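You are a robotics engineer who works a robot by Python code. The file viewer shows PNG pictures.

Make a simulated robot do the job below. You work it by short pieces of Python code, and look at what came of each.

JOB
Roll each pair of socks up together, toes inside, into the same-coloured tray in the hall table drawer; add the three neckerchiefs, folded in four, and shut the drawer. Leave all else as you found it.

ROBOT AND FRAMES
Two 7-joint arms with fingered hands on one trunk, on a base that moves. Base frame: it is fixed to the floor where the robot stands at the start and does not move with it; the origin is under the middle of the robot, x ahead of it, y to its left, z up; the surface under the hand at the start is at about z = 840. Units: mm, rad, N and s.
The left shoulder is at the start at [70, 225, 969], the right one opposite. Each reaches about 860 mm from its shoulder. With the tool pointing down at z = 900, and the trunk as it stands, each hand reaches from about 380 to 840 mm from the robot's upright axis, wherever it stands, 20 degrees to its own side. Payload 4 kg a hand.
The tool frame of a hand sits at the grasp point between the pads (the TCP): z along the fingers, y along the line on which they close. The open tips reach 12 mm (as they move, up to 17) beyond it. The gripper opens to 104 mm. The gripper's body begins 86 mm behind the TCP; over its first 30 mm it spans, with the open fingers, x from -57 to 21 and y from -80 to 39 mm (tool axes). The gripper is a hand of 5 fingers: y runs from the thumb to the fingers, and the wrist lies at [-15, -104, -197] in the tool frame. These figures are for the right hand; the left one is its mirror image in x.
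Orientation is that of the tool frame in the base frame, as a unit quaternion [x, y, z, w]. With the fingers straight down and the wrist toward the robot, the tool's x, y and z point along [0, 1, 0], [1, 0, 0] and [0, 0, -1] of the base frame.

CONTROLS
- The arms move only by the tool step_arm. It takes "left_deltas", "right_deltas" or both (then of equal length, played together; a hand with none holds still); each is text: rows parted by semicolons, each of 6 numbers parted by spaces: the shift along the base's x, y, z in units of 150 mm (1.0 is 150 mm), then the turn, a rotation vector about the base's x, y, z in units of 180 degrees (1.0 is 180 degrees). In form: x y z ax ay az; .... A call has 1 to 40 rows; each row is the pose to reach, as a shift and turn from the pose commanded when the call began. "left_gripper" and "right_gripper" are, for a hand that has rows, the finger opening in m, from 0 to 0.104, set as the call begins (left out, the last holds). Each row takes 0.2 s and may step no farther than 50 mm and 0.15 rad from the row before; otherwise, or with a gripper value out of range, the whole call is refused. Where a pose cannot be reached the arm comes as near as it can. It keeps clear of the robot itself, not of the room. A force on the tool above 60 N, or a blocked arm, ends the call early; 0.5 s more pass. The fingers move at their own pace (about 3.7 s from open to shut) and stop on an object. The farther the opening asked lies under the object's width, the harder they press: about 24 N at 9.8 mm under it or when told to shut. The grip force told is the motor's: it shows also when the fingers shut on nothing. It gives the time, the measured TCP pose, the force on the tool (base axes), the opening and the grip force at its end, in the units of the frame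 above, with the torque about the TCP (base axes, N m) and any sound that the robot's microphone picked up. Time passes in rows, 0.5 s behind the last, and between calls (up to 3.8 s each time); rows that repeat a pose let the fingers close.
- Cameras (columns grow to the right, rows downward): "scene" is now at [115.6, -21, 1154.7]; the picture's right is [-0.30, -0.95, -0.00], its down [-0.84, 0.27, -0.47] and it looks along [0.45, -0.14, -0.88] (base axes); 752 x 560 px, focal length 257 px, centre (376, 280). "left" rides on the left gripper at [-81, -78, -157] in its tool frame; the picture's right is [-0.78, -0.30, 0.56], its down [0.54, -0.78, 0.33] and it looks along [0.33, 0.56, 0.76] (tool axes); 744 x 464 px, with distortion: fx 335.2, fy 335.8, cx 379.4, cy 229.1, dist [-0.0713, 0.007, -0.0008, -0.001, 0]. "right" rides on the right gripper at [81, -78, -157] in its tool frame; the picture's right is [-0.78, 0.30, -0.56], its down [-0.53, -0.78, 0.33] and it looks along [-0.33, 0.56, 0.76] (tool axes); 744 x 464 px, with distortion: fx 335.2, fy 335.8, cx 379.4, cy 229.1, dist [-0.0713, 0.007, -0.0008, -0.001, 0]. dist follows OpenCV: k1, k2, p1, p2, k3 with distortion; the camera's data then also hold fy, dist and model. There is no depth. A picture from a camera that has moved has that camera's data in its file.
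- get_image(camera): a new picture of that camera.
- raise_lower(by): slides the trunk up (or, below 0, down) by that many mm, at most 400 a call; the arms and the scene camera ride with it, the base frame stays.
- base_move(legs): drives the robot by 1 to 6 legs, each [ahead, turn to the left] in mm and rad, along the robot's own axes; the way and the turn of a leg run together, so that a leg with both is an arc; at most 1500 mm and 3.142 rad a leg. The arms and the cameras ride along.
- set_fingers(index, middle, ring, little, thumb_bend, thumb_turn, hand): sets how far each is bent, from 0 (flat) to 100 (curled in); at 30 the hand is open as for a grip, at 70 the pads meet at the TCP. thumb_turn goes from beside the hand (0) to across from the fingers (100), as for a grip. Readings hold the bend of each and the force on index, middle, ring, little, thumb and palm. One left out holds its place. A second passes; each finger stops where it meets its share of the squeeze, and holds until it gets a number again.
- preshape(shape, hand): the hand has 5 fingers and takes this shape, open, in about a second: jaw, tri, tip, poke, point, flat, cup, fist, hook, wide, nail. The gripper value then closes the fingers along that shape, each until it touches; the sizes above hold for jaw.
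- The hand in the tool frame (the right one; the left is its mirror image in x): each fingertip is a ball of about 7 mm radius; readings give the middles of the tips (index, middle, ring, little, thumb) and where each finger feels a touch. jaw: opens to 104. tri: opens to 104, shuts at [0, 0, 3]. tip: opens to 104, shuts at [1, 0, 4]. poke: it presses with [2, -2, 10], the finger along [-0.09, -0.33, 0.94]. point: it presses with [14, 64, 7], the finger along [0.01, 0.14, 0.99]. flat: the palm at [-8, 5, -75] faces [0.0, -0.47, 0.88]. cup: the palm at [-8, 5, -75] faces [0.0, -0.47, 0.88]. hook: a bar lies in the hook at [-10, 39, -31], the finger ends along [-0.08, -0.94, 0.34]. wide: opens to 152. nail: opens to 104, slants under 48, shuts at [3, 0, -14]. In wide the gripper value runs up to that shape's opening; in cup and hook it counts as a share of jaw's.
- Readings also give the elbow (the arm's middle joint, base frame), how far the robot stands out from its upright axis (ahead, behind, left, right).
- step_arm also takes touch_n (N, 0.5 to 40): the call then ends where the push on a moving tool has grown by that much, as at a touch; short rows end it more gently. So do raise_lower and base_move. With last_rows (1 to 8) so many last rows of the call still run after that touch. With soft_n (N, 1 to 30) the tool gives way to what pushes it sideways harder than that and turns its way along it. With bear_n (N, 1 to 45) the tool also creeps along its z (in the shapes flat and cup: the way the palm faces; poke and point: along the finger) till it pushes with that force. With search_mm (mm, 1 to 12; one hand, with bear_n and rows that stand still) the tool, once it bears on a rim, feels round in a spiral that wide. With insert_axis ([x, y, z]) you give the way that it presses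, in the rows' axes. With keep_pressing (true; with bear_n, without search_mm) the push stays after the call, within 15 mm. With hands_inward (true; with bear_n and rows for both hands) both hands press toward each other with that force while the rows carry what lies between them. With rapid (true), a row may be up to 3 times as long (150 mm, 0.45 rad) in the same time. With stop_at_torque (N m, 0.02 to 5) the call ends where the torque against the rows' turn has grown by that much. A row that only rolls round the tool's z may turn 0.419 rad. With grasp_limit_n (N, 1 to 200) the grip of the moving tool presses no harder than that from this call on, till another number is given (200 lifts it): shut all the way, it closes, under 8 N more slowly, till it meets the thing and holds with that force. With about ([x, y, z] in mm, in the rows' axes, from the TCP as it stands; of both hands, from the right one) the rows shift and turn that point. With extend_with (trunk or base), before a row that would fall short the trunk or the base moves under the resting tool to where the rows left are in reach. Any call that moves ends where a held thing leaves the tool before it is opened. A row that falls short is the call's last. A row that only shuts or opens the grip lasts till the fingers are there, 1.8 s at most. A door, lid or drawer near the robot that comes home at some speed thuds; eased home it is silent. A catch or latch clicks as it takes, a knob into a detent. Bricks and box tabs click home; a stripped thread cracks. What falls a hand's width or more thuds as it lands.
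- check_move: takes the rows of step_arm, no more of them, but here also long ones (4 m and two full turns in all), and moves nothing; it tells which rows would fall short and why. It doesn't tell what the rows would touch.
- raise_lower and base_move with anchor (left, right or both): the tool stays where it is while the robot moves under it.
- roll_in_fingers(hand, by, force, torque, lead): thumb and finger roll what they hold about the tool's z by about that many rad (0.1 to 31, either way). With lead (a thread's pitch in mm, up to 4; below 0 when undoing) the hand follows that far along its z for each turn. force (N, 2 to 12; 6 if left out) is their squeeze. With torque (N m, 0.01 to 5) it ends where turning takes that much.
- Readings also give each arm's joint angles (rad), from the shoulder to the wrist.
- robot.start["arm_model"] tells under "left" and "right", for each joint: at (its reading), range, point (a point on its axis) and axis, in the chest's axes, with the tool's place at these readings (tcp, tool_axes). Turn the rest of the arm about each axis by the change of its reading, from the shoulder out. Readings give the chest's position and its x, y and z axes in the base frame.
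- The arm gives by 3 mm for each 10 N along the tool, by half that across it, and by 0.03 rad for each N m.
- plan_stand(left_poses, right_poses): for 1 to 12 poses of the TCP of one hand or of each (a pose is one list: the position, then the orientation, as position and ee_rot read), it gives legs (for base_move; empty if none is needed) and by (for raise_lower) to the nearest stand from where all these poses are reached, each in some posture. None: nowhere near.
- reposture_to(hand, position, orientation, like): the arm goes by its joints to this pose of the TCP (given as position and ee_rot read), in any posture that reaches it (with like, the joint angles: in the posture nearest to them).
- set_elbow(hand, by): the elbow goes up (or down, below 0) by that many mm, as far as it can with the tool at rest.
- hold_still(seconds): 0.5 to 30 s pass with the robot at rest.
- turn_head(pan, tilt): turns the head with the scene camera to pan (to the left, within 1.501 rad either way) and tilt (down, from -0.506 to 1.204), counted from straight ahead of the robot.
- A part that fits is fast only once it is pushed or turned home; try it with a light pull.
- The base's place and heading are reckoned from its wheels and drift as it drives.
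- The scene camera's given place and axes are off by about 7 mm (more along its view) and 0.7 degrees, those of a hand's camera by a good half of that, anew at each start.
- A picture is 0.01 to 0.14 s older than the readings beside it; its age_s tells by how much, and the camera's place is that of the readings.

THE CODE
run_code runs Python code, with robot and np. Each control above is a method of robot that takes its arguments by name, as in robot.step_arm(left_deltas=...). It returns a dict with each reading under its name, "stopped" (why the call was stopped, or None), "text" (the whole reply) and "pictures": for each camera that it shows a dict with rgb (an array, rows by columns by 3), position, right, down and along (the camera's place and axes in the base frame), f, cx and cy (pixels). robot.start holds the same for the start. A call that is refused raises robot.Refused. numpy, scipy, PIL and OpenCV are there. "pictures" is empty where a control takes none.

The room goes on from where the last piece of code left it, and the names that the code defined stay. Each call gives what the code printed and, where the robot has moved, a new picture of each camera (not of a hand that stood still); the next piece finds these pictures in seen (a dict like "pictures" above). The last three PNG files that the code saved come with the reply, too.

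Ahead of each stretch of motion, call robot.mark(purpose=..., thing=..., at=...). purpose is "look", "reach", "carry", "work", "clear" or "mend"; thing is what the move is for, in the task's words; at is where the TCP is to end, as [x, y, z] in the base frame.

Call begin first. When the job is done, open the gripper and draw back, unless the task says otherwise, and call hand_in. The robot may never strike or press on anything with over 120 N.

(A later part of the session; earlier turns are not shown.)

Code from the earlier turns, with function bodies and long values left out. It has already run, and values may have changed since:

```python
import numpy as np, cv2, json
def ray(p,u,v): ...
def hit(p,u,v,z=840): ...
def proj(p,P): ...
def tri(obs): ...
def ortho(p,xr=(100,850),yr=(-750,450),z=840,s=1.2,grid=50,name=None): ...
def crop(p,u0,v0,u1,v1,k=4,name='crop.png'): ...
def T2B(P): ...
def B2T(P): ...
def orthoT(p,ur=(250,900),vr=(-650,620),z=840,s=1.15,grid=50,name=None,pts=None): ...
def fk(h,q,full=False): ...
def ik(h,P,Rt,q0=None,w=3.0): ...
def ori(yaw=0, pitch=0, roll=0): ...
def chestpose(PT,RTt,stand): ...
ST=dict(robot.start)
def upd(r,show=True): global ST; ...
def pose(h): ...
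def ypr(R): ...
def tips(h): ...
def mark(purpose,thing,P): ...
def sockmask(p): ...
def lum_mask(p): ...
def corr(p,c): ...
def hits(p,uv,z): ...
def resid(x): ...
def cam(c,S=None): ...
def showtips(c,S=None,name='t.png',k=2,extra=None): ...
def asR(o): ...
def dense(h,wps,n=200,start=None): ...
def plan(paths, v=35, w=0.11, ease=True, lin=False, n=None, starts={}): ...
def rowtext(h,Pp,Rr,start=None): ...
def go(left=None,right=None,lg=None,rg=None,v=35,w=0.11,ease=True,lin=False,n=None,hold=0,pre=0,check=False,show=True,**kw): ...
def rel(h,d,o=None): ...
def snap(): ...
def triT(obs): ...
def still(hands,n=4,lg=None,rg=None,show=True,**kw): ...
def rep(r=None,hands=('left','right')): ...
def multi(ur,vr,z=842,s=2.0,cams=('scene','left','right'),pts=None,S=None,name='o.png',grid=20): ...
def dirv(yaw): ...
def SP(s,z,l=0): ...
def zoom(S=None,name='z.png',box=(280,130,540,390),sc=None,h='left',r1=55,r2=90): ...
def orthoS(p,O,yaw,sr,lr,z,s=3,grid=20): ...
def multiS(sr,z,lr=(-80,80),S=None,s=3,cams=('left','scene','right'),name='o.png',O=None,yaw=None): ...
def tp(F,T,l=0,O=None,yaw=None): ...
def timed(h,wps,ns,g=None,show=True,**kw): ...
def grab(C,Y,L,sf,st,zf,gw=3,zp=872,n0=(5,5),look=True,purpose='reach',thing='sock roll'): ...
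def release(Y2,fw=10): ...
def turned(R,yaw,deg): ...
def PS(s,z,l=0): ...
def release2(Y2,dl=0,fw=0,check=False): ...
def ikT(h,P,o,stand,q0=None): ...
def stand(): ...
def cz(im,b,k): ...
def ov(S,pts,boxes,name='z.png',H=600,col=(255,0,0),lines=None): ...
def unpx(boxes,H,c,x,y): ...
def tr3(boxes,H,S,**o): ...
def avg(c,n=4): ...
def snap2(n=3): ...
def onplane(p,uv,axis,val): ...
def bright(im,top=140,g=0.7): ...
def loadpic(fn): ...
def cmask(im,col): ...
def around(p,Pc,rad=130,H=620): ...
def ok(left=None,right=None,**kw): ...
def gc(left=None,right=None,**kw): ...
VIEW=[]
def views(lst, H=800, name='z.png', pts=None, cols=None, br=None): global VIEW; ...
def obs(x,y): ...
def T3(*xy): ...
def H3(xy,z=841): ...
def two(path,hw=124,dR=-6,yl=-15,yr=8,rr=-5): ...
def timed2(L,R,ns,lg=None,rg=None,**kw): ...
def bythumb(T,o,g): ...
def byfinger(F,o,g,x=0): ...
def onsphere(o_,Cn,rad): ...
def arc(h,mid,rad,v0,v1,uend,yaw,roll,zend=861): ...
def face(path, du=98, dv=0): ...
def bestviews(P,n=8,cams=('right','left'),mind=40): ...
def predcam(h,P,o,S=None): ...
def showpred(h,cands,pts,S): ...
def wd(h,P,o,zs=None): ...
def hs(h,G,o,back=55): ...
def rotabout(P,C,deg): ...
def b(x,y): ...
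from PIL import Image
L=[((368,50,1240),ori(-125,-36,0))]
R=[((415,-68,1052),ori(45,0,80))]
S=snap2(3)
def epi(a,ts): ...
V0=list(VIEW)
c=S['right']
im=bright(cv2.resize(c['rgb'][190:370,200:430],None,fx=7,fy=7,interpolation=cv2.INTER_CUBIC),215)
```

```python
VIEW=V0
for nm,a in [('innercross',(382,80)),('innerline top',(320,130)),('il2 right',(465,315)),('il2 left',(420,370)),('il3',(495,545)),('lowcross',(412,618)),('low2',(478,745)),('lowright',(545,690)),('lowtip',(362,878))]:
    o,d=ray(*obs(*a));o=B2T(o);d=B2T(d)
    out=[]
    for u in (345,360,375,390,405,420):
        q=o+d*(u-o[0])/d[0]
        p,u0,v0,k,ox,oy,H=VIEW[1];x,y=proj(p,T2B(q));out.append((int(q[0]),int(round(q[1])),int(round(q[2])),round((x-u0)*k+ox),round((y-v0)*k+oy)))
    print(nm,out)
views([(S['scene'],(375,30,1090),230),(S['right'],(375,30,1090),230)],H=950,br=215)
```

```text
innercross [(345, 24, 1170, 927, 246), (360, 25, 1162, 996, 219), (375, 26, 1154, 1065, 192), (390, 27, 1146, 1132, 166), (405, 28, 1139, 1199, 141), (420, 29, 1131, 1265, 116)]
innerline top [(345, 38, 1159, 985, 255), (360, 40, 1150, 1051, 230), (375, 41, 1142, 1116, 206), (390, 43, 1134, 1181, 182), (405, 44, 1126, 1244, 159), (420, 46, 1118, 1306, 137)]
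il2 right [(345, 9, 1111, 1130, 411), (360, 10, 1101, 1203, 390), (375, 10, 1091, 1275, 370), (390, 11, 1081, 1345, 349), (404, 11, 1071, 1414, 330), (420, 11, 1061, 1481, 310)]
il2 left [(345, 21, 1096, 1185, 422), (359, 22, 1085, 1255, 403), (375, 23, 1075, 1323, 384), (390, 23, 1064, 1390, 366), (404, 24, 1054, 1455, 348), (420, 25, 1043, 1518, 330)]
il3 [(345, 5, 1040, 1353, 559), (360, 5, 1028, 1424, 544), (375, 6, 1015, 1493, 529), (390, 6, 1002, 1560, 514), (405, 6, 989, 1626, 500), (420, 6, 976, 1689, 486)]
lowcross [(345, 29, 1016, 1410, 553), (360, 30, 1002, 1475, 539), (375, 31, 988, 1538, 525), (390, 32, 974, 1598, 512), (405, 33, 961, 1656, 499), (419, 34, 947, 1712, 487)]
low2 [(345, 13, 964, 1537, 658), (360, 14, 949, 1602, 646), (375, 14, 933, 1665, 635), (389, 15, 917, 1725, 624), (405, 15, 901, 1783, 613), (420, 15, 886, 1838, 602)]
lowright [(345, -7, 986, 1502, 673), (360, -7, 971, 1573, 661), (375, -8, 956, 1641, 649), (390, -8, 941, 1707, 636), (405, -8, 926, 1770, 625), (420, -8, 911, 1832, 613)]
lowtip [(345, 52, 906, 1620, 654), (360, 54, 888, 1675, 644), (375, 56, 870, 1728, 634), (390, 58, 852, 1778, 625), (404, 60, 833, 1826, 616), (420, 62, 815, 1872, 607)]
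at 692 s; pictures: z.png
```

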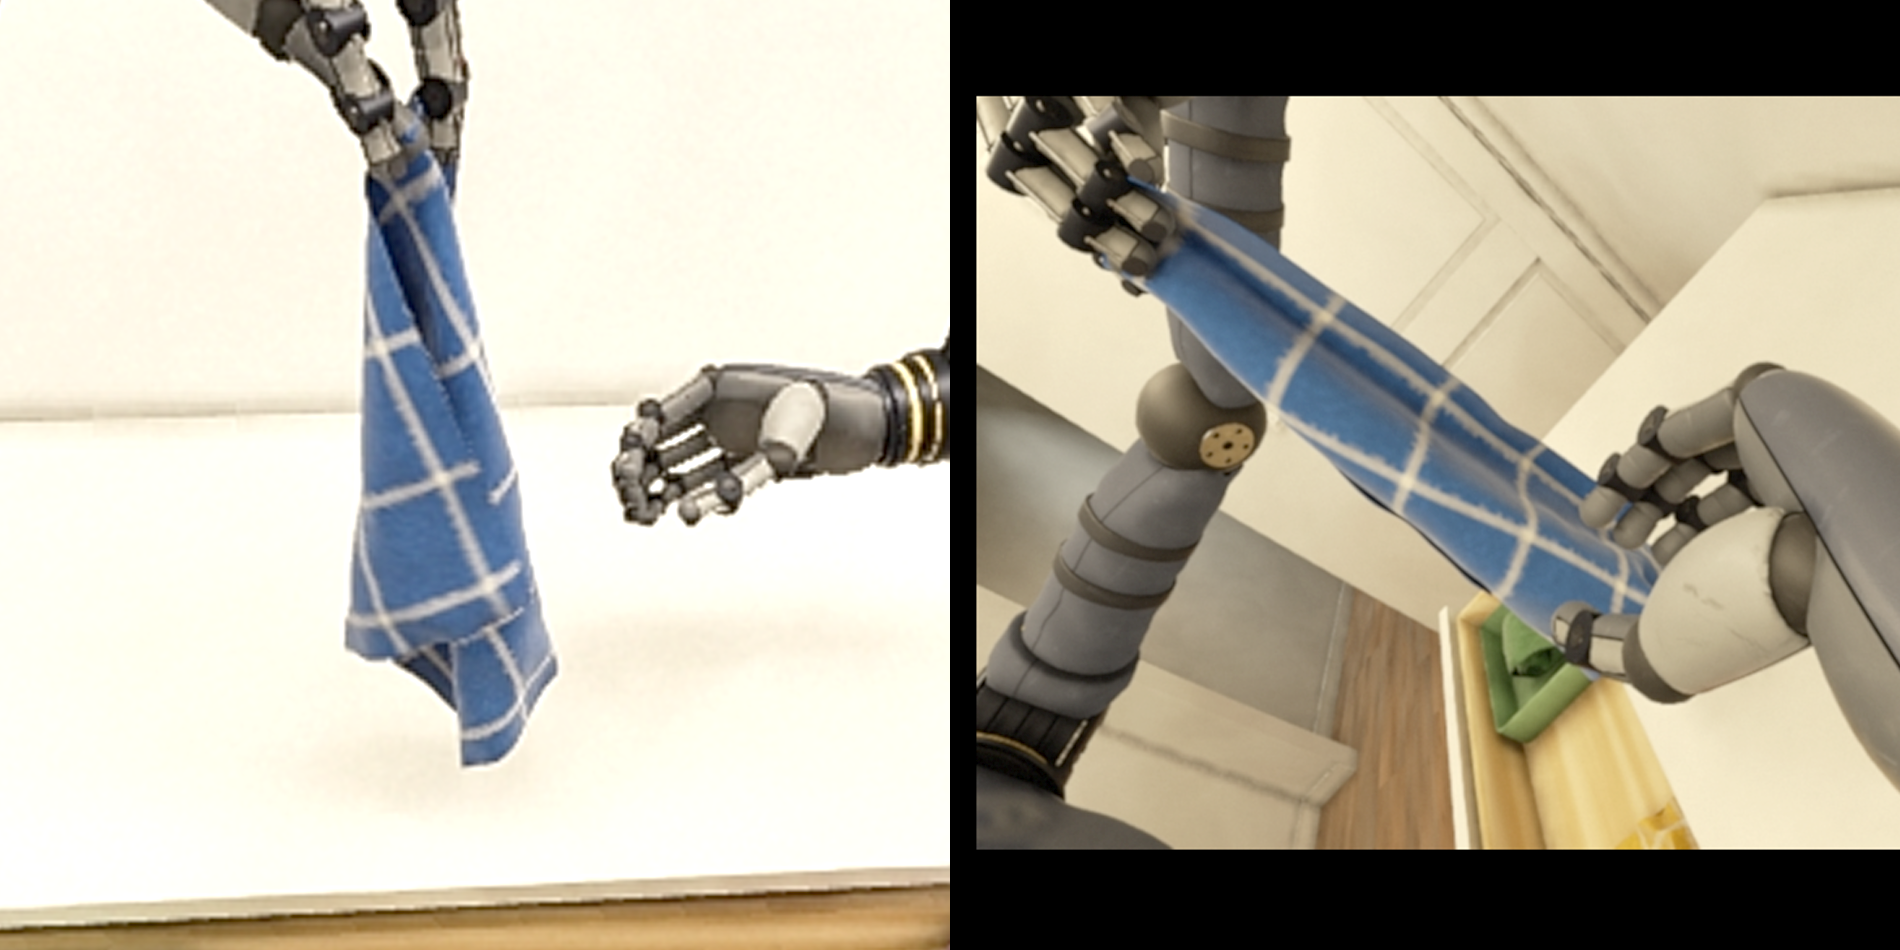

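```python
R=[((345,-72,1022),ori(15,0,80)),((308,-25,1000),ori(-10,0,80)),((312,18,997),ori(-15,0,80)),((340,26,997),ori(-15,0,80)),((372,26,997),ori(-15,0,80))]
if ok(None,R,v=18,w=0.11):
    mark('reach','blue neckerchief corner',(372,26,997))
    r=go(None,R,rg=40,v=18,w=0.11)
```

```text
t 696.3 stopped: None {}
  right P [372.3  25.8 996.9] ypr [-14.8   0.1  79.9] F [-3.5  0.1 -0.4] w 40.2 gf 0.0 ff [0.0, 0.1, 0.0, 0.0, 0.1, 0.0] q [ 1.4   0.72 -1.88  2.05  2.69  0.74  0.2 ]
  rows 17 wall 13s
at 696 s; pictures: scene, right
```

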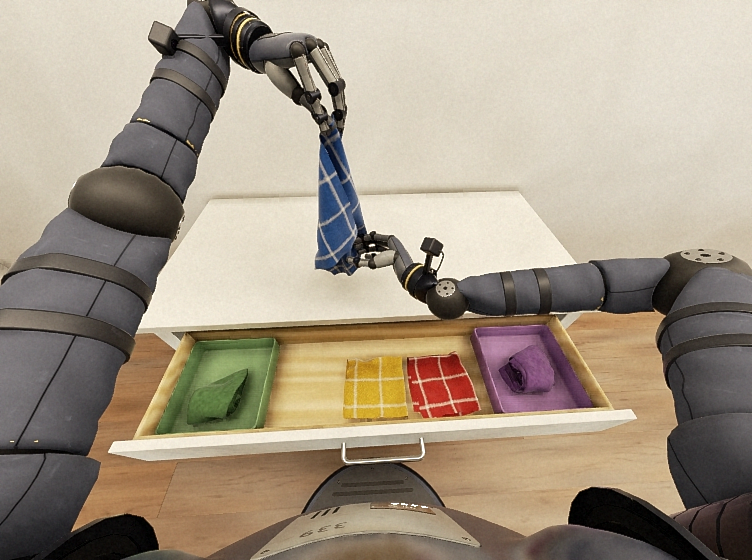

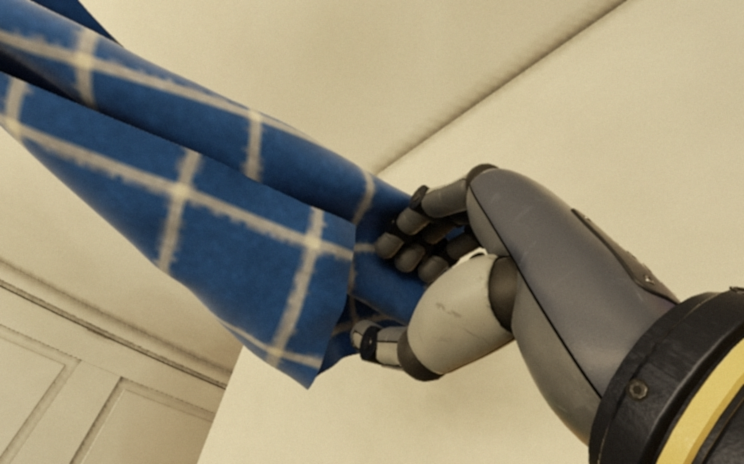

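```python
S=snap2(3)
views([(S['scene'],(375,25,1040),110),(S['right'],(375,25,1040),110)],H=950,br=215)
print(tips('right'))
```

```text
[[ 3.99434836e+02  2.33479651e+01  1.00193565e+03]
 [ 3.99456908e+02  2.04144395e+01  9.85983415e+02]
 [ 3.98359768e+02  1.40431334e+01  9.69148548e+02]
 [ 3.96779765e+02 -4.24527654e-01  9.56158923e+02]
 [ 3.46341564e+02  3.61747648e+01  9.97570149e+02]]
at 698 s; pictures: z.png
```

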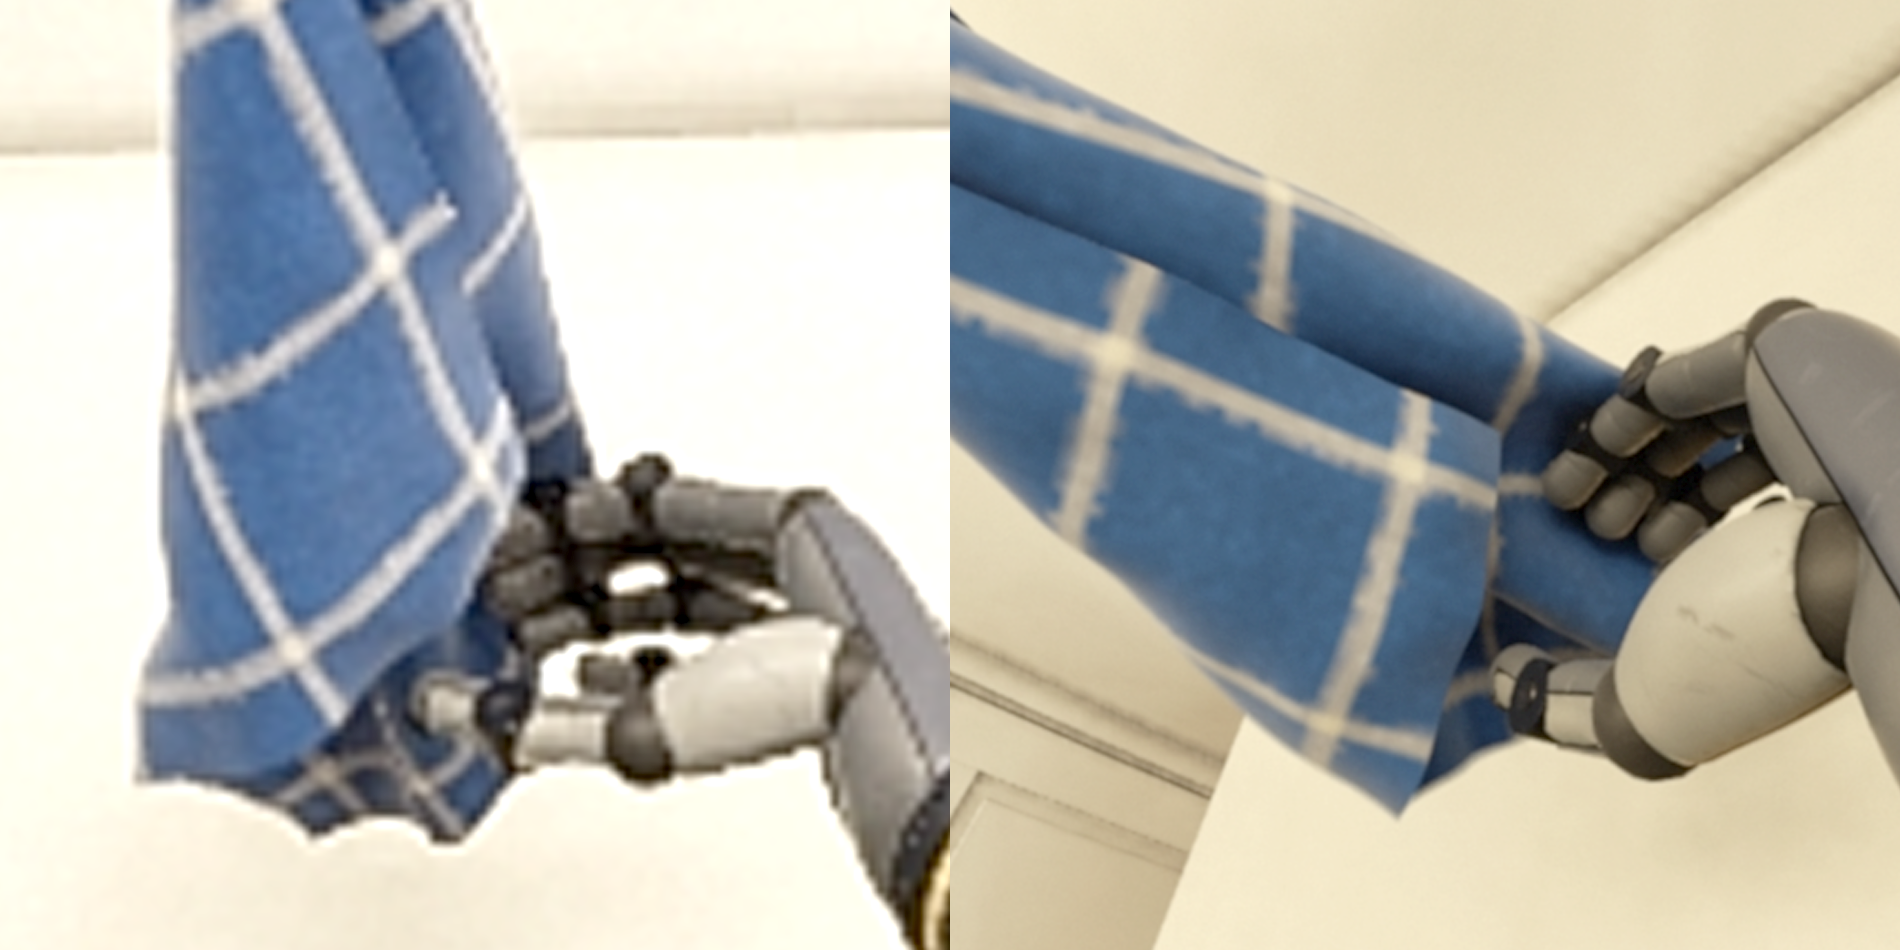

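```python
for nm,a,b in [('Rcross',(483,473),(1407,466)),('hem1 at line',(505,405),(1416,392)),('bottom at line',(508,512),(1497,503)),('tip',(525,465),(1500,433)),('cross up',(386,262),(1118,352)),('hem up',(447,205),(1143,262)),('next bottom',(292,655),(1328,725)),('next bottom hem',(337,720),(1428,745)),('lobe line lo L',(527,437),(1503,422)),('lobe line lo R',(570,410),(1535,335)),('lobe line up L',(468,288),(1272,322)),('lobe line up R',(523,203),(1278,190))]:
    p,e=T3(a,b);print(nm,p,e)
```

```text
Rcross [ 370.4   22.6 1045.6] [1.2 1.2]
hem1 at line [ 385.6   17.1 1052.7] [1. 1.]
bottom at line [ 377.    18.4 1024.4] [2.1 2.1]
tip [ 390.9   13.8 1029.9] [0. 0.]
cross up [ 363.8   38.7 1105.2] [0.5 0.5]
hem up [ 374.1   25.6 1111.9] [0.7 0.7]
next bottom [ 332.5   66.7 1022.7] [1.7 1.7]
next bottom hem [336.   59.4 998.6] [1.6 1.6]
lobe line lo L [ 396.6   13.6 1031.3] [2.1 2.1]
lobe line lo R [ 411.5    1.4 1033.8] [3.2 3.2]
lobe line up L [ 381.2   23.3 1086.6] [0.4 0.4]
lobe line up R [ 395.1    9.  1100.7] [2.9 2.9]
at 698 s; pictures: none, as the robot has not moved
```

```python
def byidx(tip,o,off=(6,27,4.5)):
    R_=ori(*o);return (np.array(tip,float)-R_@np.array(off),R_)
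R=[byidx((395,37,1003),(0,-8,94)),byidx((388,42,1024),(12,-15,101)),byidx((384,42,1050),(15,-12,100))]
print([p.round() for p,_ in R])
if ok(None,R,v=10,w=0.08):
    mark('reach','blue neckerchief corner',R[-1][0])
    r=go(None,R,v=10,w=0.08)
```

```text
[array([369.,  33., 993.]), array([ 365.,   34., 1010.]), array([ 361.,   32., 1038.])]
t 701.5 stopped: None {}
  right P [ 360.5   32.6 1037.3] ypr [ 14.7 -11.9 100. ] F [-1.3 -2.1  1.6] w 40.2 gf 0.2 ff [0.0, 0.0, 0.1, 0.0, 0.1, 0.1] q [ 1.31  0.66 -1.82  1.62  1.04  0.68  1.78]
  rows 13 wall 16s
at 702 s; pictures: scene, right
```

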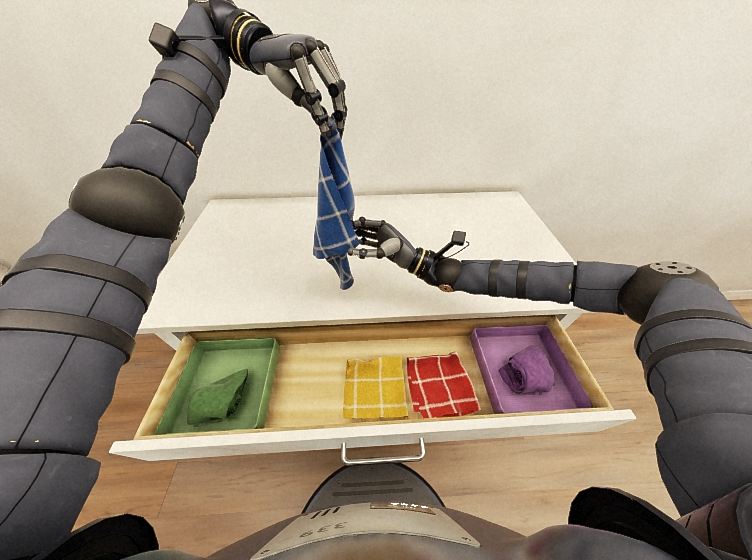

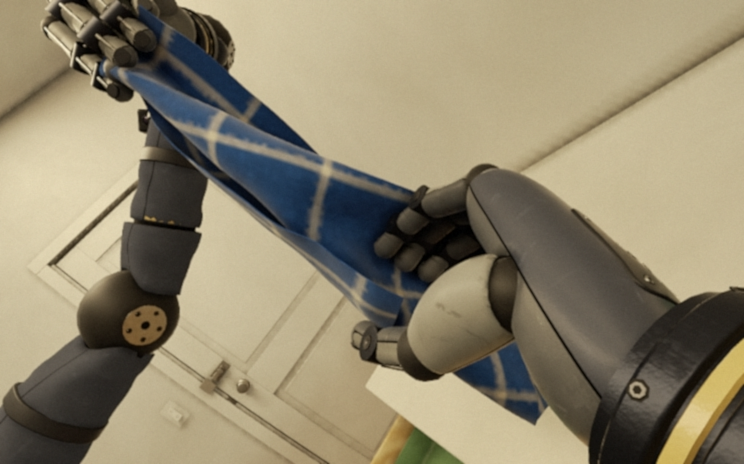

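```python
S=snap2(3)
views([(S['scene'],(365,28,1045),100),(S['right'],(365,28,1045),100)],H=950,br=215)
print(tips('right').round())
```

```text
[[ 384.   41. 1049.]
 [ 387.   45. 1034.]
 [ 391.   46. 1016.]
 [ 399.   39. 1000.]
 [ 333.   28. 1033.]]
at 702 s; pictures: z.png
```

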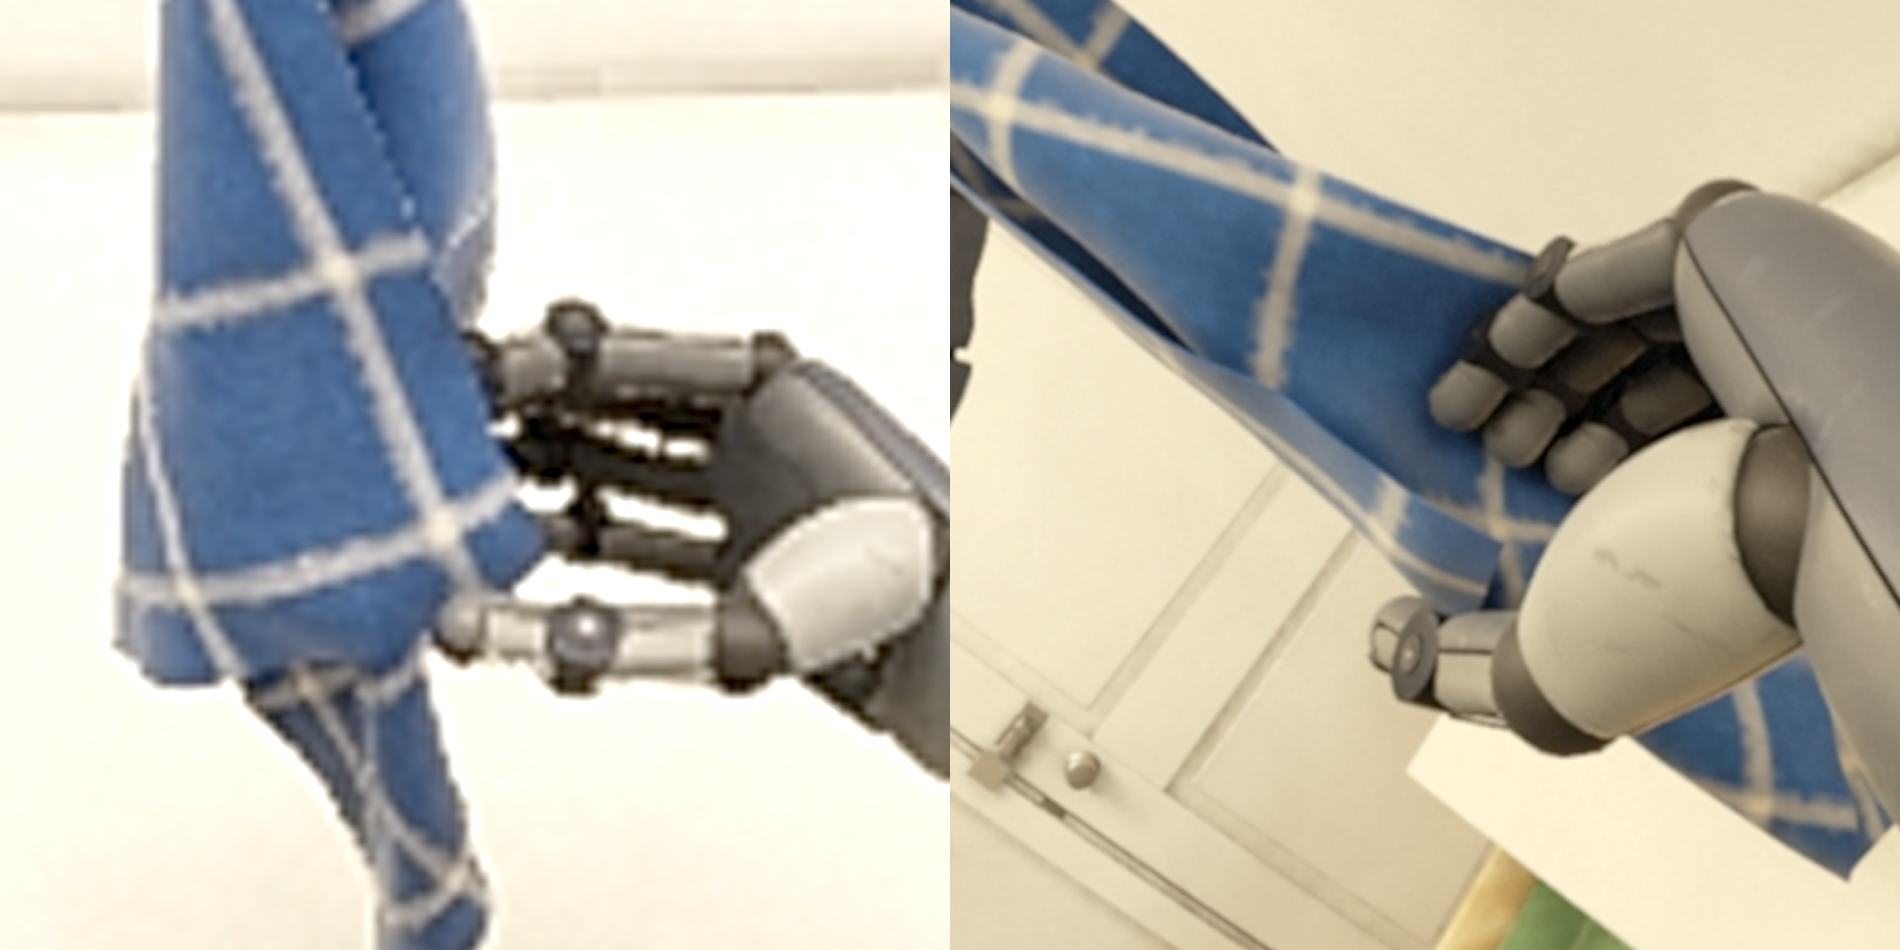

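```python
for nm,a,b in [('Rcross',(443,525),(1385,527)),('hem1 at line',(515,490),(1395,480)),('tip',(545,548),(1505,545)),('bottom at line',(478,590),(1488,590)),('lobe cross a',(310,685),(1497,527)),('lobe cross b',(372,697),(1497,527)),('lobe line',(445,255),(1270,385)),('lobe cross up',(490,200),(1303,205))]:
    p,e=T3(a,b);
    P_,R_=pose('right')
    print(nm,p,e,' tool',(R_.T@(p-P_)).round())
```

```text
Rcross [ 351.8   34.6 1043.9] [0.9 0.9]  tool [ 7. -6.  5.]
hem1 at line [ 357.1   19.4 1049.3] [1.8 1.8]  tool [15. -4. -9.]
tip [ 360.8   14.2 1026.8] [0.9 0.9]  tool [ -6.  -6. -19.]
bottom at line [ 354.6   28.9 1020.7] [1.1 1.1]  tool [-14. -10.  -5.]
lobe cross a [ 366.1   68.5 1005.1] [14.5 14.5]  tool [-40.   8.  27.]
lobe cross b [ 361.3   54.3 1007.5] [16.1 16.1]  tool [-34.   0.  15.]
lobe line [ 365.6   31.7 1089. ] [8.2 8.2]  tool [49. 15.  6.]
lobe cross up [ 390.8   20.6 1097.7] [3. 3.]  tool [ 56.  38. -10.]
at 702 s; pictures: none, as the robot has not moved
```

```python
P_,R_=pose('right')
G=P_+R_@np.array([8,-4,3.])
mark('reach','blue neckerchief corner',G)
r=timed('right',[(G,R_),(G,R_)],[2,7],0)
```

```text
t 704.6 stopped: None {'left_mean force': [-0.78, -0.39, 1.22], 'right_mean force': [-3.13, 1.68, 1.08]}
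  right P [ 354.2   33.1 1045.1] ypr [ 14.7 -11.9 100. ] F [-3.6  0.9  1.2] w 0.0 gf 4.3 ff [0.0, 0.1, 0.0, 0.1, 0.1, 0.0] q [ 1.31  0.68 -1.81  1.66  1.06  0.66  1.76]
  rows 9 wall 12s
at 705 s; pictures: scene, right
```

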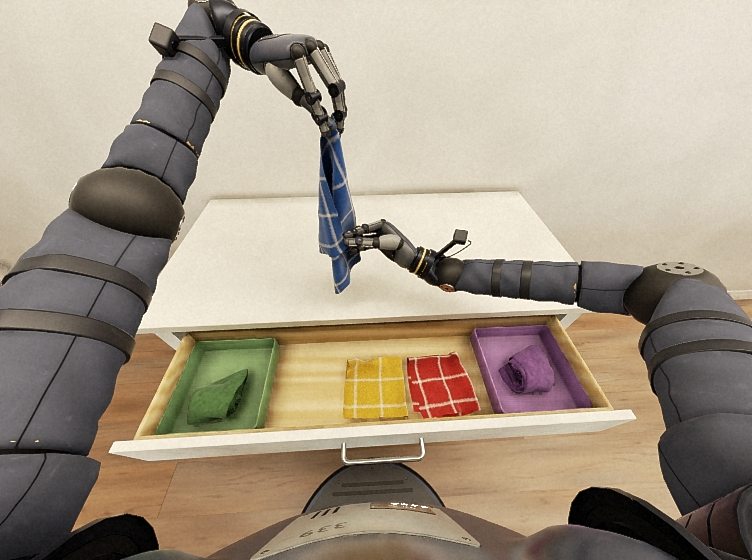

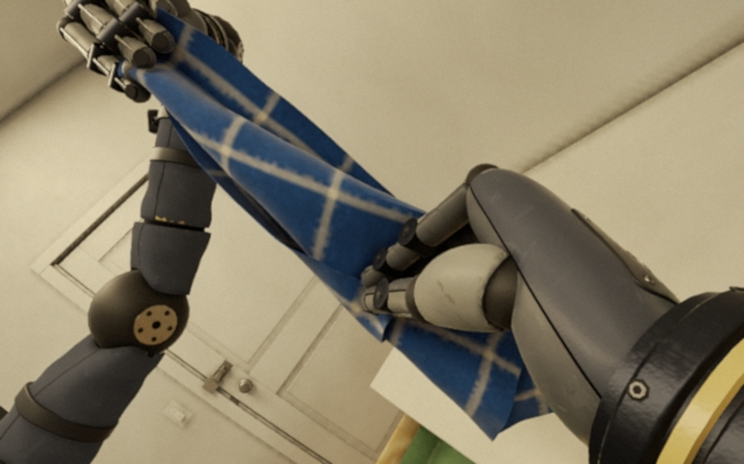

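```python
S=snap2(3)
views([(S['scene'],(358,33,1045),80),(S['right'],(358,33,1045),80)],H=950,br=215)
print(tips('right').round(1))
print({k:v for k,v in ST.items() if 'right' in k and ('grip' in k or 'touch' in k or 'bend' in k)} if isinstance(ST,dict) else type(ST))
```

```text
[[ 356.8   38.4 1053.3]
 [ 357.2   41.8 1035.4]
 [ 357.4   38.5 1018.4]
 [ 365.3   31.4 1001.3]
 [ 346.9   35.8 1044.2]]
{'right_grip_force': 4.3, 'right_bend': [68.0, 70.0, 72.0, 72.0, 32.0, 100.0], 'right_touch': [None, None, None, None, [2.1, -14.1, 10.6]]}
at 707 s; pictures: z.png
```

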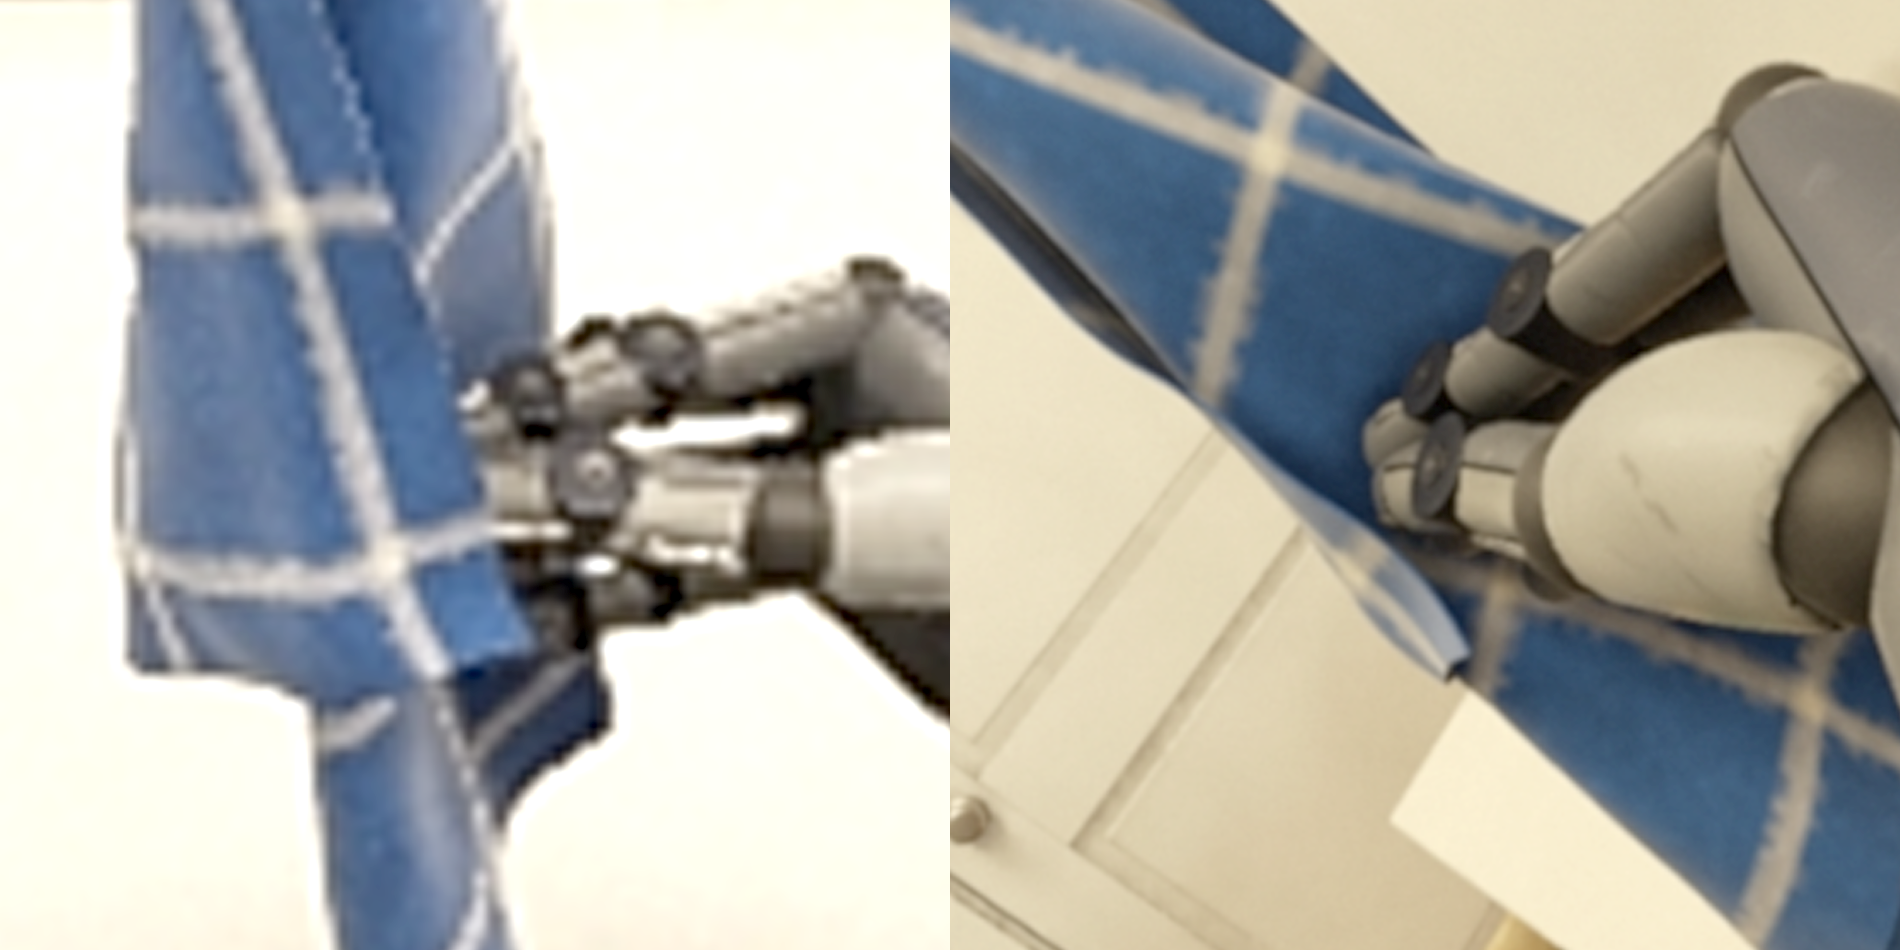

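```python
P_,R_=pose('right')
for nm,a,b in [('Rcross',(388,560),(1365,572)),('hem1 at line',(490,530),(1348,545)),('tip',(533,650),(1466,660)),('bottom at line',(447,675),(1448,675)),('hem up',(390,212),(1090,325)),('lobe line',(425,280),(1208,400)),('lobe cross up',(525,140),(1272,160)),('lobe low line',(320,742),(1485,690)),('lobe low line2',(390,705),(1498,600))]:
    p,e=T3(a,b);
    print(nm,p,e,' tool',(R_.T@(p-P_)).round())
views([(S['scene'],(365,40,1060),220),(S['right'],(365,40,1060),220)],H=950,br=215)
```

```text
Rcross [ 341.2   47.4 1041.4] [0.1 0.1]  tool [ -5. -10.  17.]
hem1 at line [ 340.    30.  1048.9] [0.6 0.6]  tool [  7. -13.   2.]
tip [ 336.5   24.5 1024.4] [0.1 0.1]  tool [-15. -23.  -7.]
bottom at line [ 334.6   39.2 1021.1] [0.1 0.1]  tool [-21. -22.   7.]
hem up [ 345.4   40.8 1105.3] [0.7 0.7]  tool [58.  6. 20.]
lobe line [ 349.4   37.7 1085.2] [4.6 4.6]  tool [38.  5. 13.]
lobe cross up [ 380.1   21.  1096.4] [1.1 1.1]  tool [ 48.  32. -10.]
lobe low line [ 338.3   63.1 1005. ] [1.3 1.3]  tool [-43. -16.  26.]
lobe low line2 [ 347.7   51.3 1011.8] [6.9 6.9]  tool [-35.  -9.  13.]
at 707 s; pictures: z.png
```

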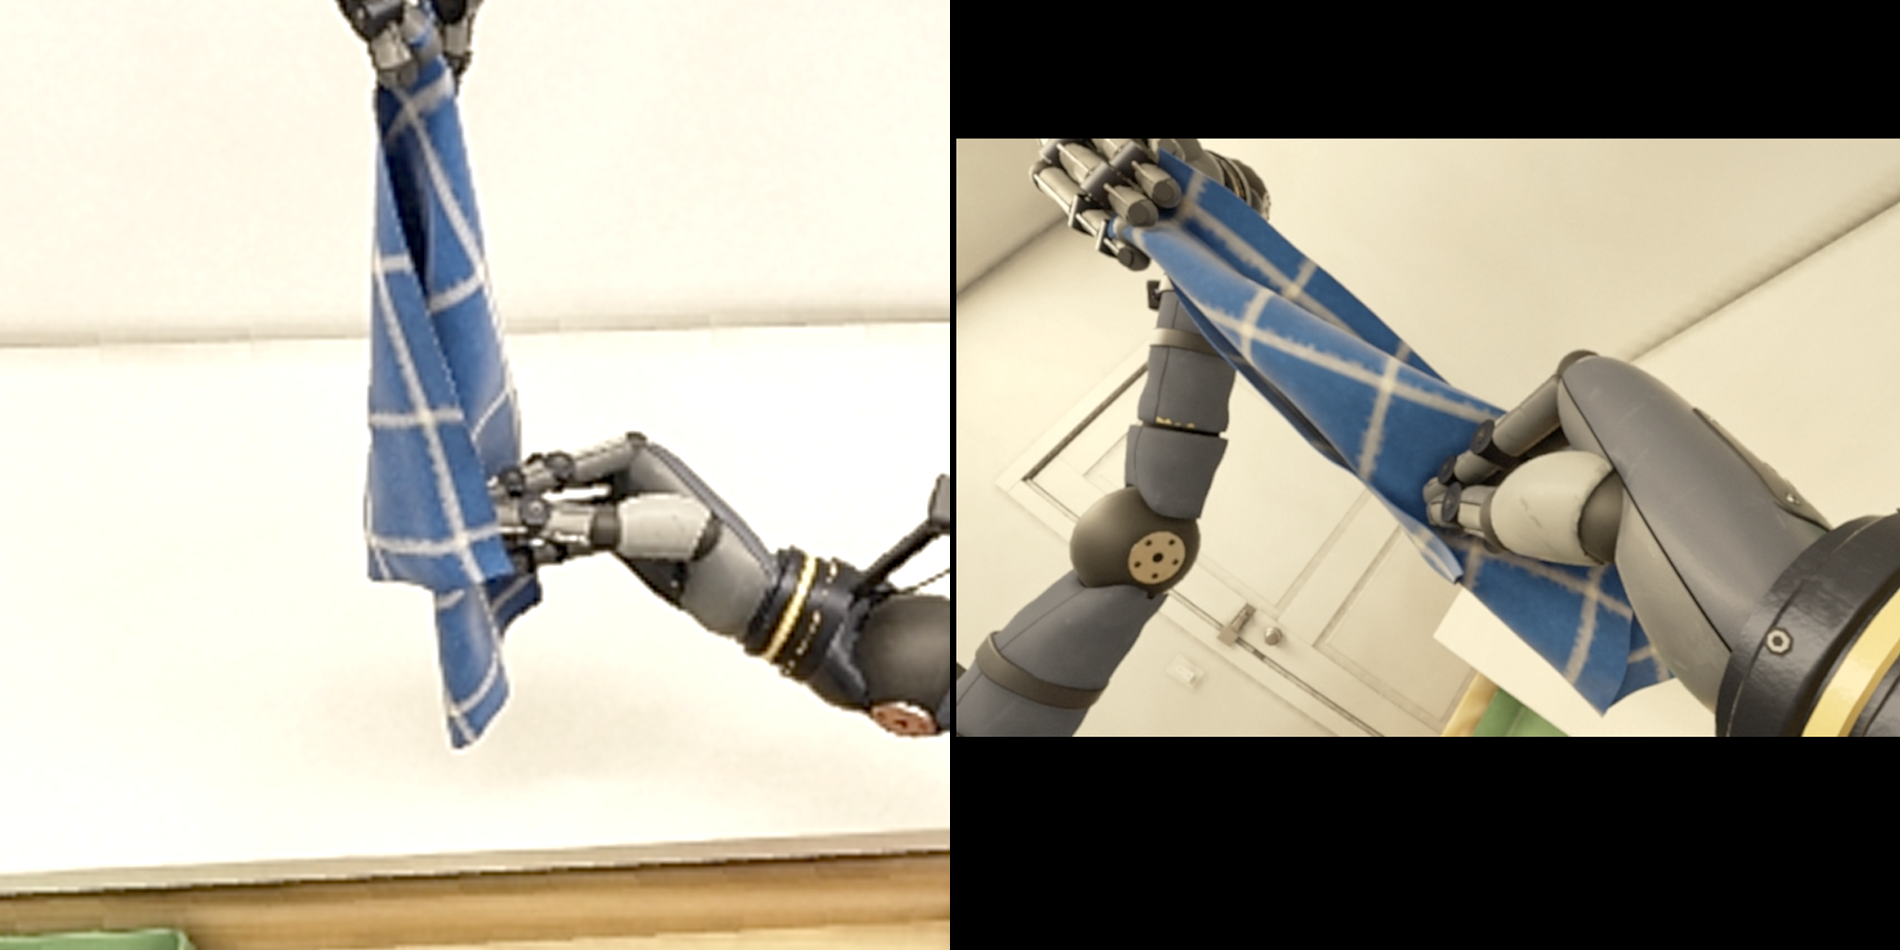

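```python
off=(6,29,4.5)
W=[byidx((370,38,1053),(30,-12,100),(6,18,4.5)),byidx((385,41,1053),(40,-12,98),off),byidx((385,42,1053),(16,-11,96),off),byidx((384,43,1053),(-6,-10,94),off)]
print([p.round() for p,_ in W])
if ok(None,W):
    mark('mend','blue neckerchief corner',W[-1][0])
    r=timed('right',W,[4,4,4,4],44)
```

```text
[array([ 358.,   27., 1043.]), array([ 367.,   21., 1041.]), array([ 360.,   31., 1041.]), array([ 356.,   42., 1042.])]
t 713.1 stopped: None {}
  right P [ 356.1   41.4 1041.5] ypr [ -5.9 -10.3  94. ] F [-1.9 -0.6 -0.6] w 41.3 gf 0.0 ff [0.1, 0.0, 0.1, 0.0, 0.1, 0.0] q [ 1.04  0.74 -1.49  1.96  2.07  0.47  0.48]
  rows 16 wall 23s
at 713 s; pictures: scene, right
```

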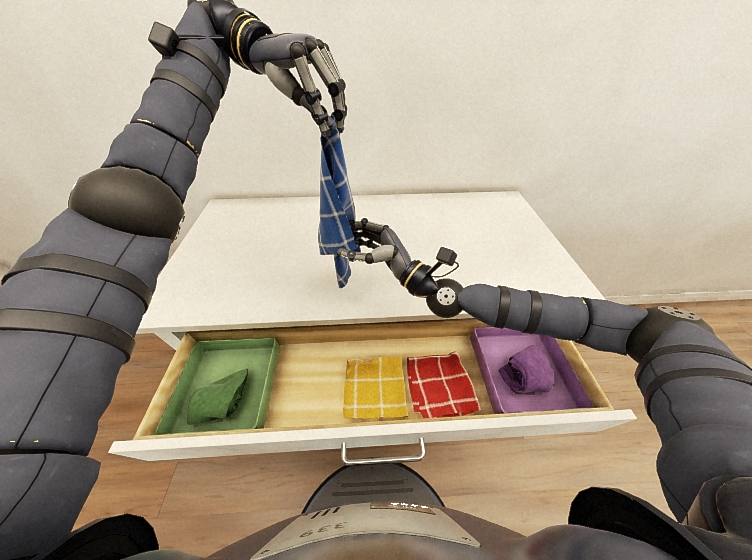

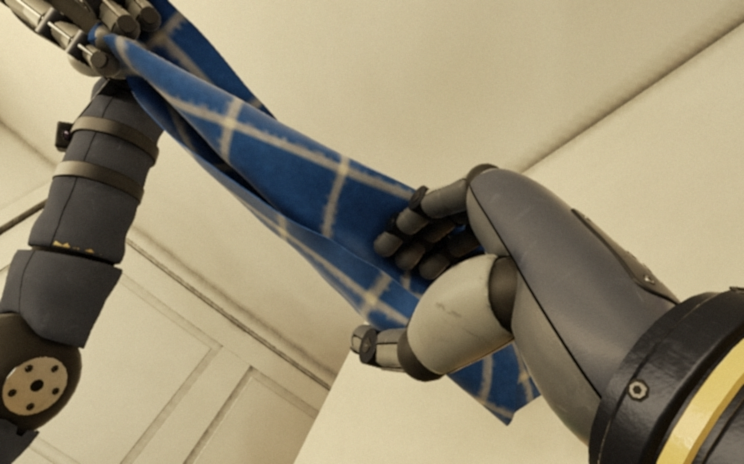

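```python
S=snap2(3)
views([(S['scene'],(358,33,1045),85),(S['right'],(358,33,1045),85)],H=950,br=215)
print(tips('right').round(1))
```

```text
[[ 383.7   42.7 1052.5]
 [ 387.6   42.9 1036.6]
 [ 390.4   40.2 1019.6]
 [ 392.5   27.3 1003.4]
 [ 327.4   47.3 1036.3]]
at 714 s; pictures: z.png
```

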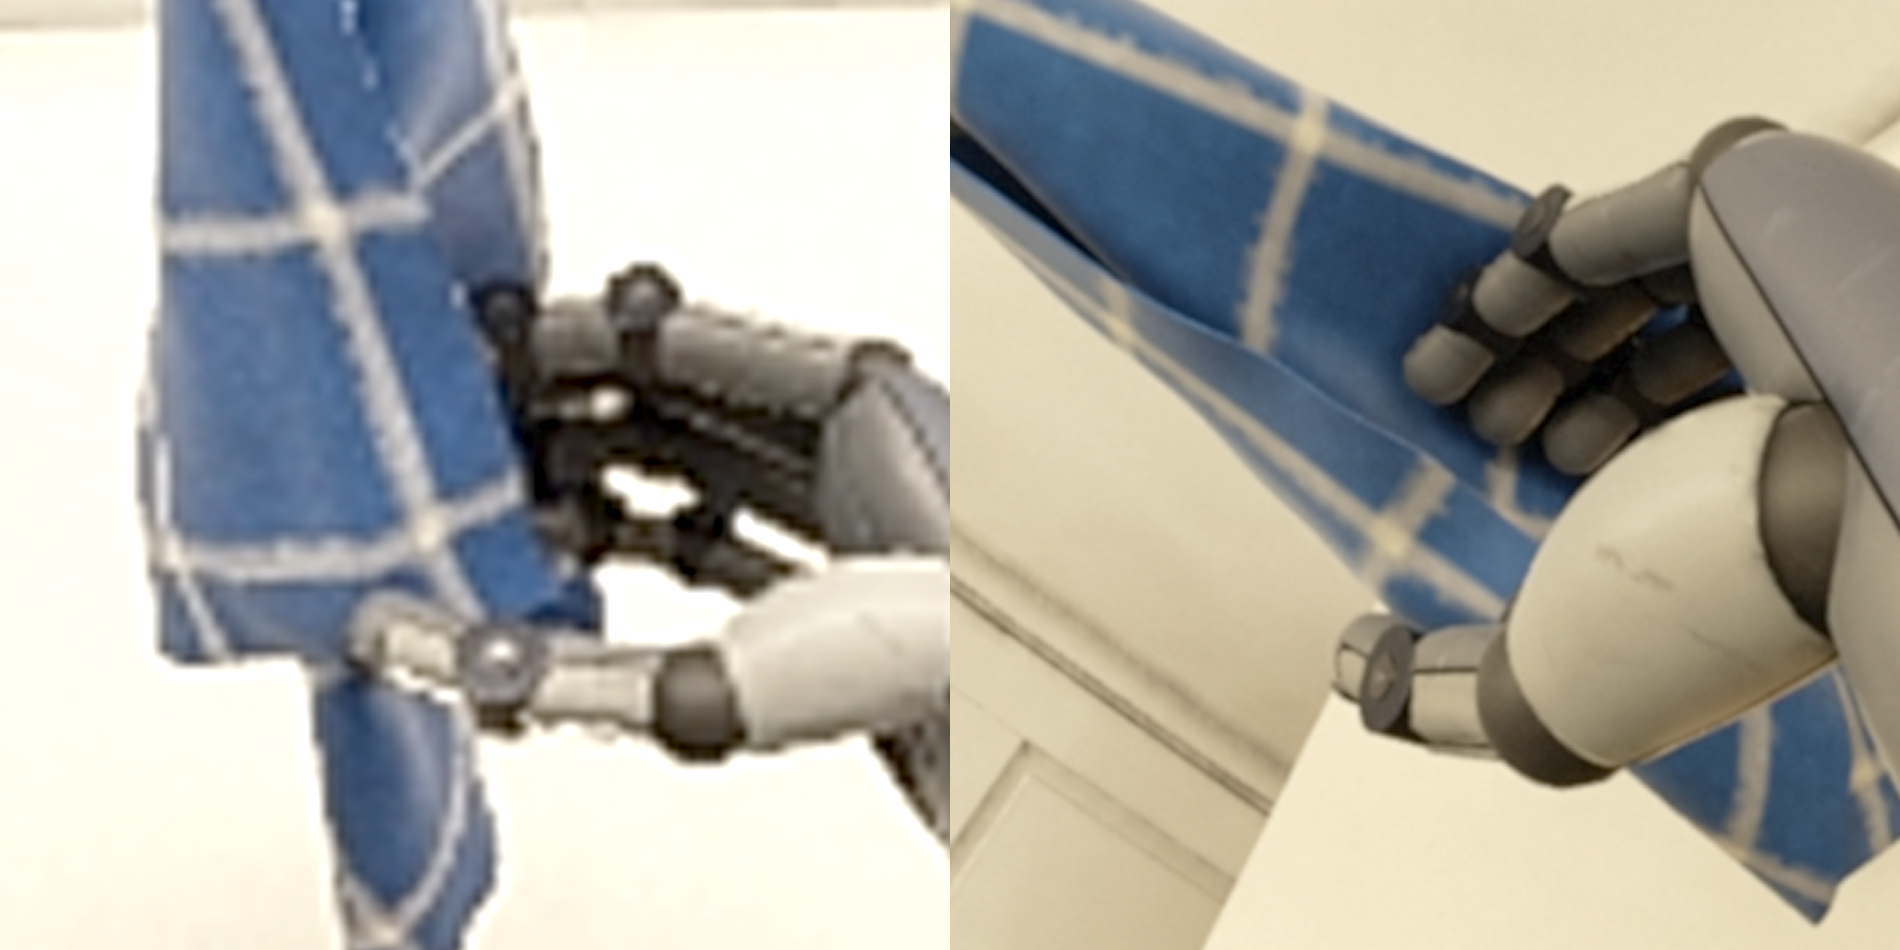

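```python
P_,R_=pose('right')
for nm,a,b in [('Rcross',(427,533),(1395,545)),('hem1 at line',(517,492),(1437,470)),('bottom at line',(470,625),(1505,612)),('hem up',(428,212),(1110,285)),('cross up',(325,222),(1122,332)),('lobe line',(415,180),(1258,345)),('lobe cross up',(510,100),(1308,135))]:
    p,e=T3(a,b);
    print(nm,p,e,' tool',(R_.T@(p-P_)).round())
```

```text
Rcross [ 348.    41.6 1040.7] [0.2 0.2]  tool [ 1. -8. -1.]
hem1 at line [ 353.9   25.2 1045.5] [1. 1.]  tool [  5.   0. -16.]
bottom at line [ 347.8   35.9 1018.3] [0. 0.]  tool [-21. -12.  -8.]
hem up [ 348.    35.1 1107.6] [0.5 0.5]  tool [67.  4. -2.]
cross up [ 353.8   52.6 1102. ] [0.2 0.2]  tool [59.  7. 15.]
lobe line [ 370.2   42.2 1088.4] [8.7 8.7]  tool [43. 22.  5.]
lobe cross up [ 392.9   22.9 1099.4] [0.7 0.7]  tool [ 51.  48. -11.]
at 714 s; pictures: none, as the robot has not moved
```

```python
P_,R_=pose('right')
G=np.array([372,41,1047.])
mark('reach','blue neckerchief corner',G)
r=timed('right',[(P_+np.array([8,0,4.]),R_),(G,R_),(G,R_)],[2,4,3],0)
```

```text
t 716.2 stopped: None {'left_mean force': [-1.4, -0.82, -0.67], 'right_mean force': [-2.61, 2.44, -0.41]}
  right P [ 371.7   41.2 1047.6] ypr [ -5.9 -10.3  94. ] F [-3.1  1.8  0.3] w 0.0 gf 24.0 ff [0.0, 0.0, 0.0, 0.0, 0.1, 0.0] q [ 1.05  0.72 -1.47  1.91  2.07  0.44  0.52]
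  rows 9 wall 17s
at 716 s; pictures: scene, right
```

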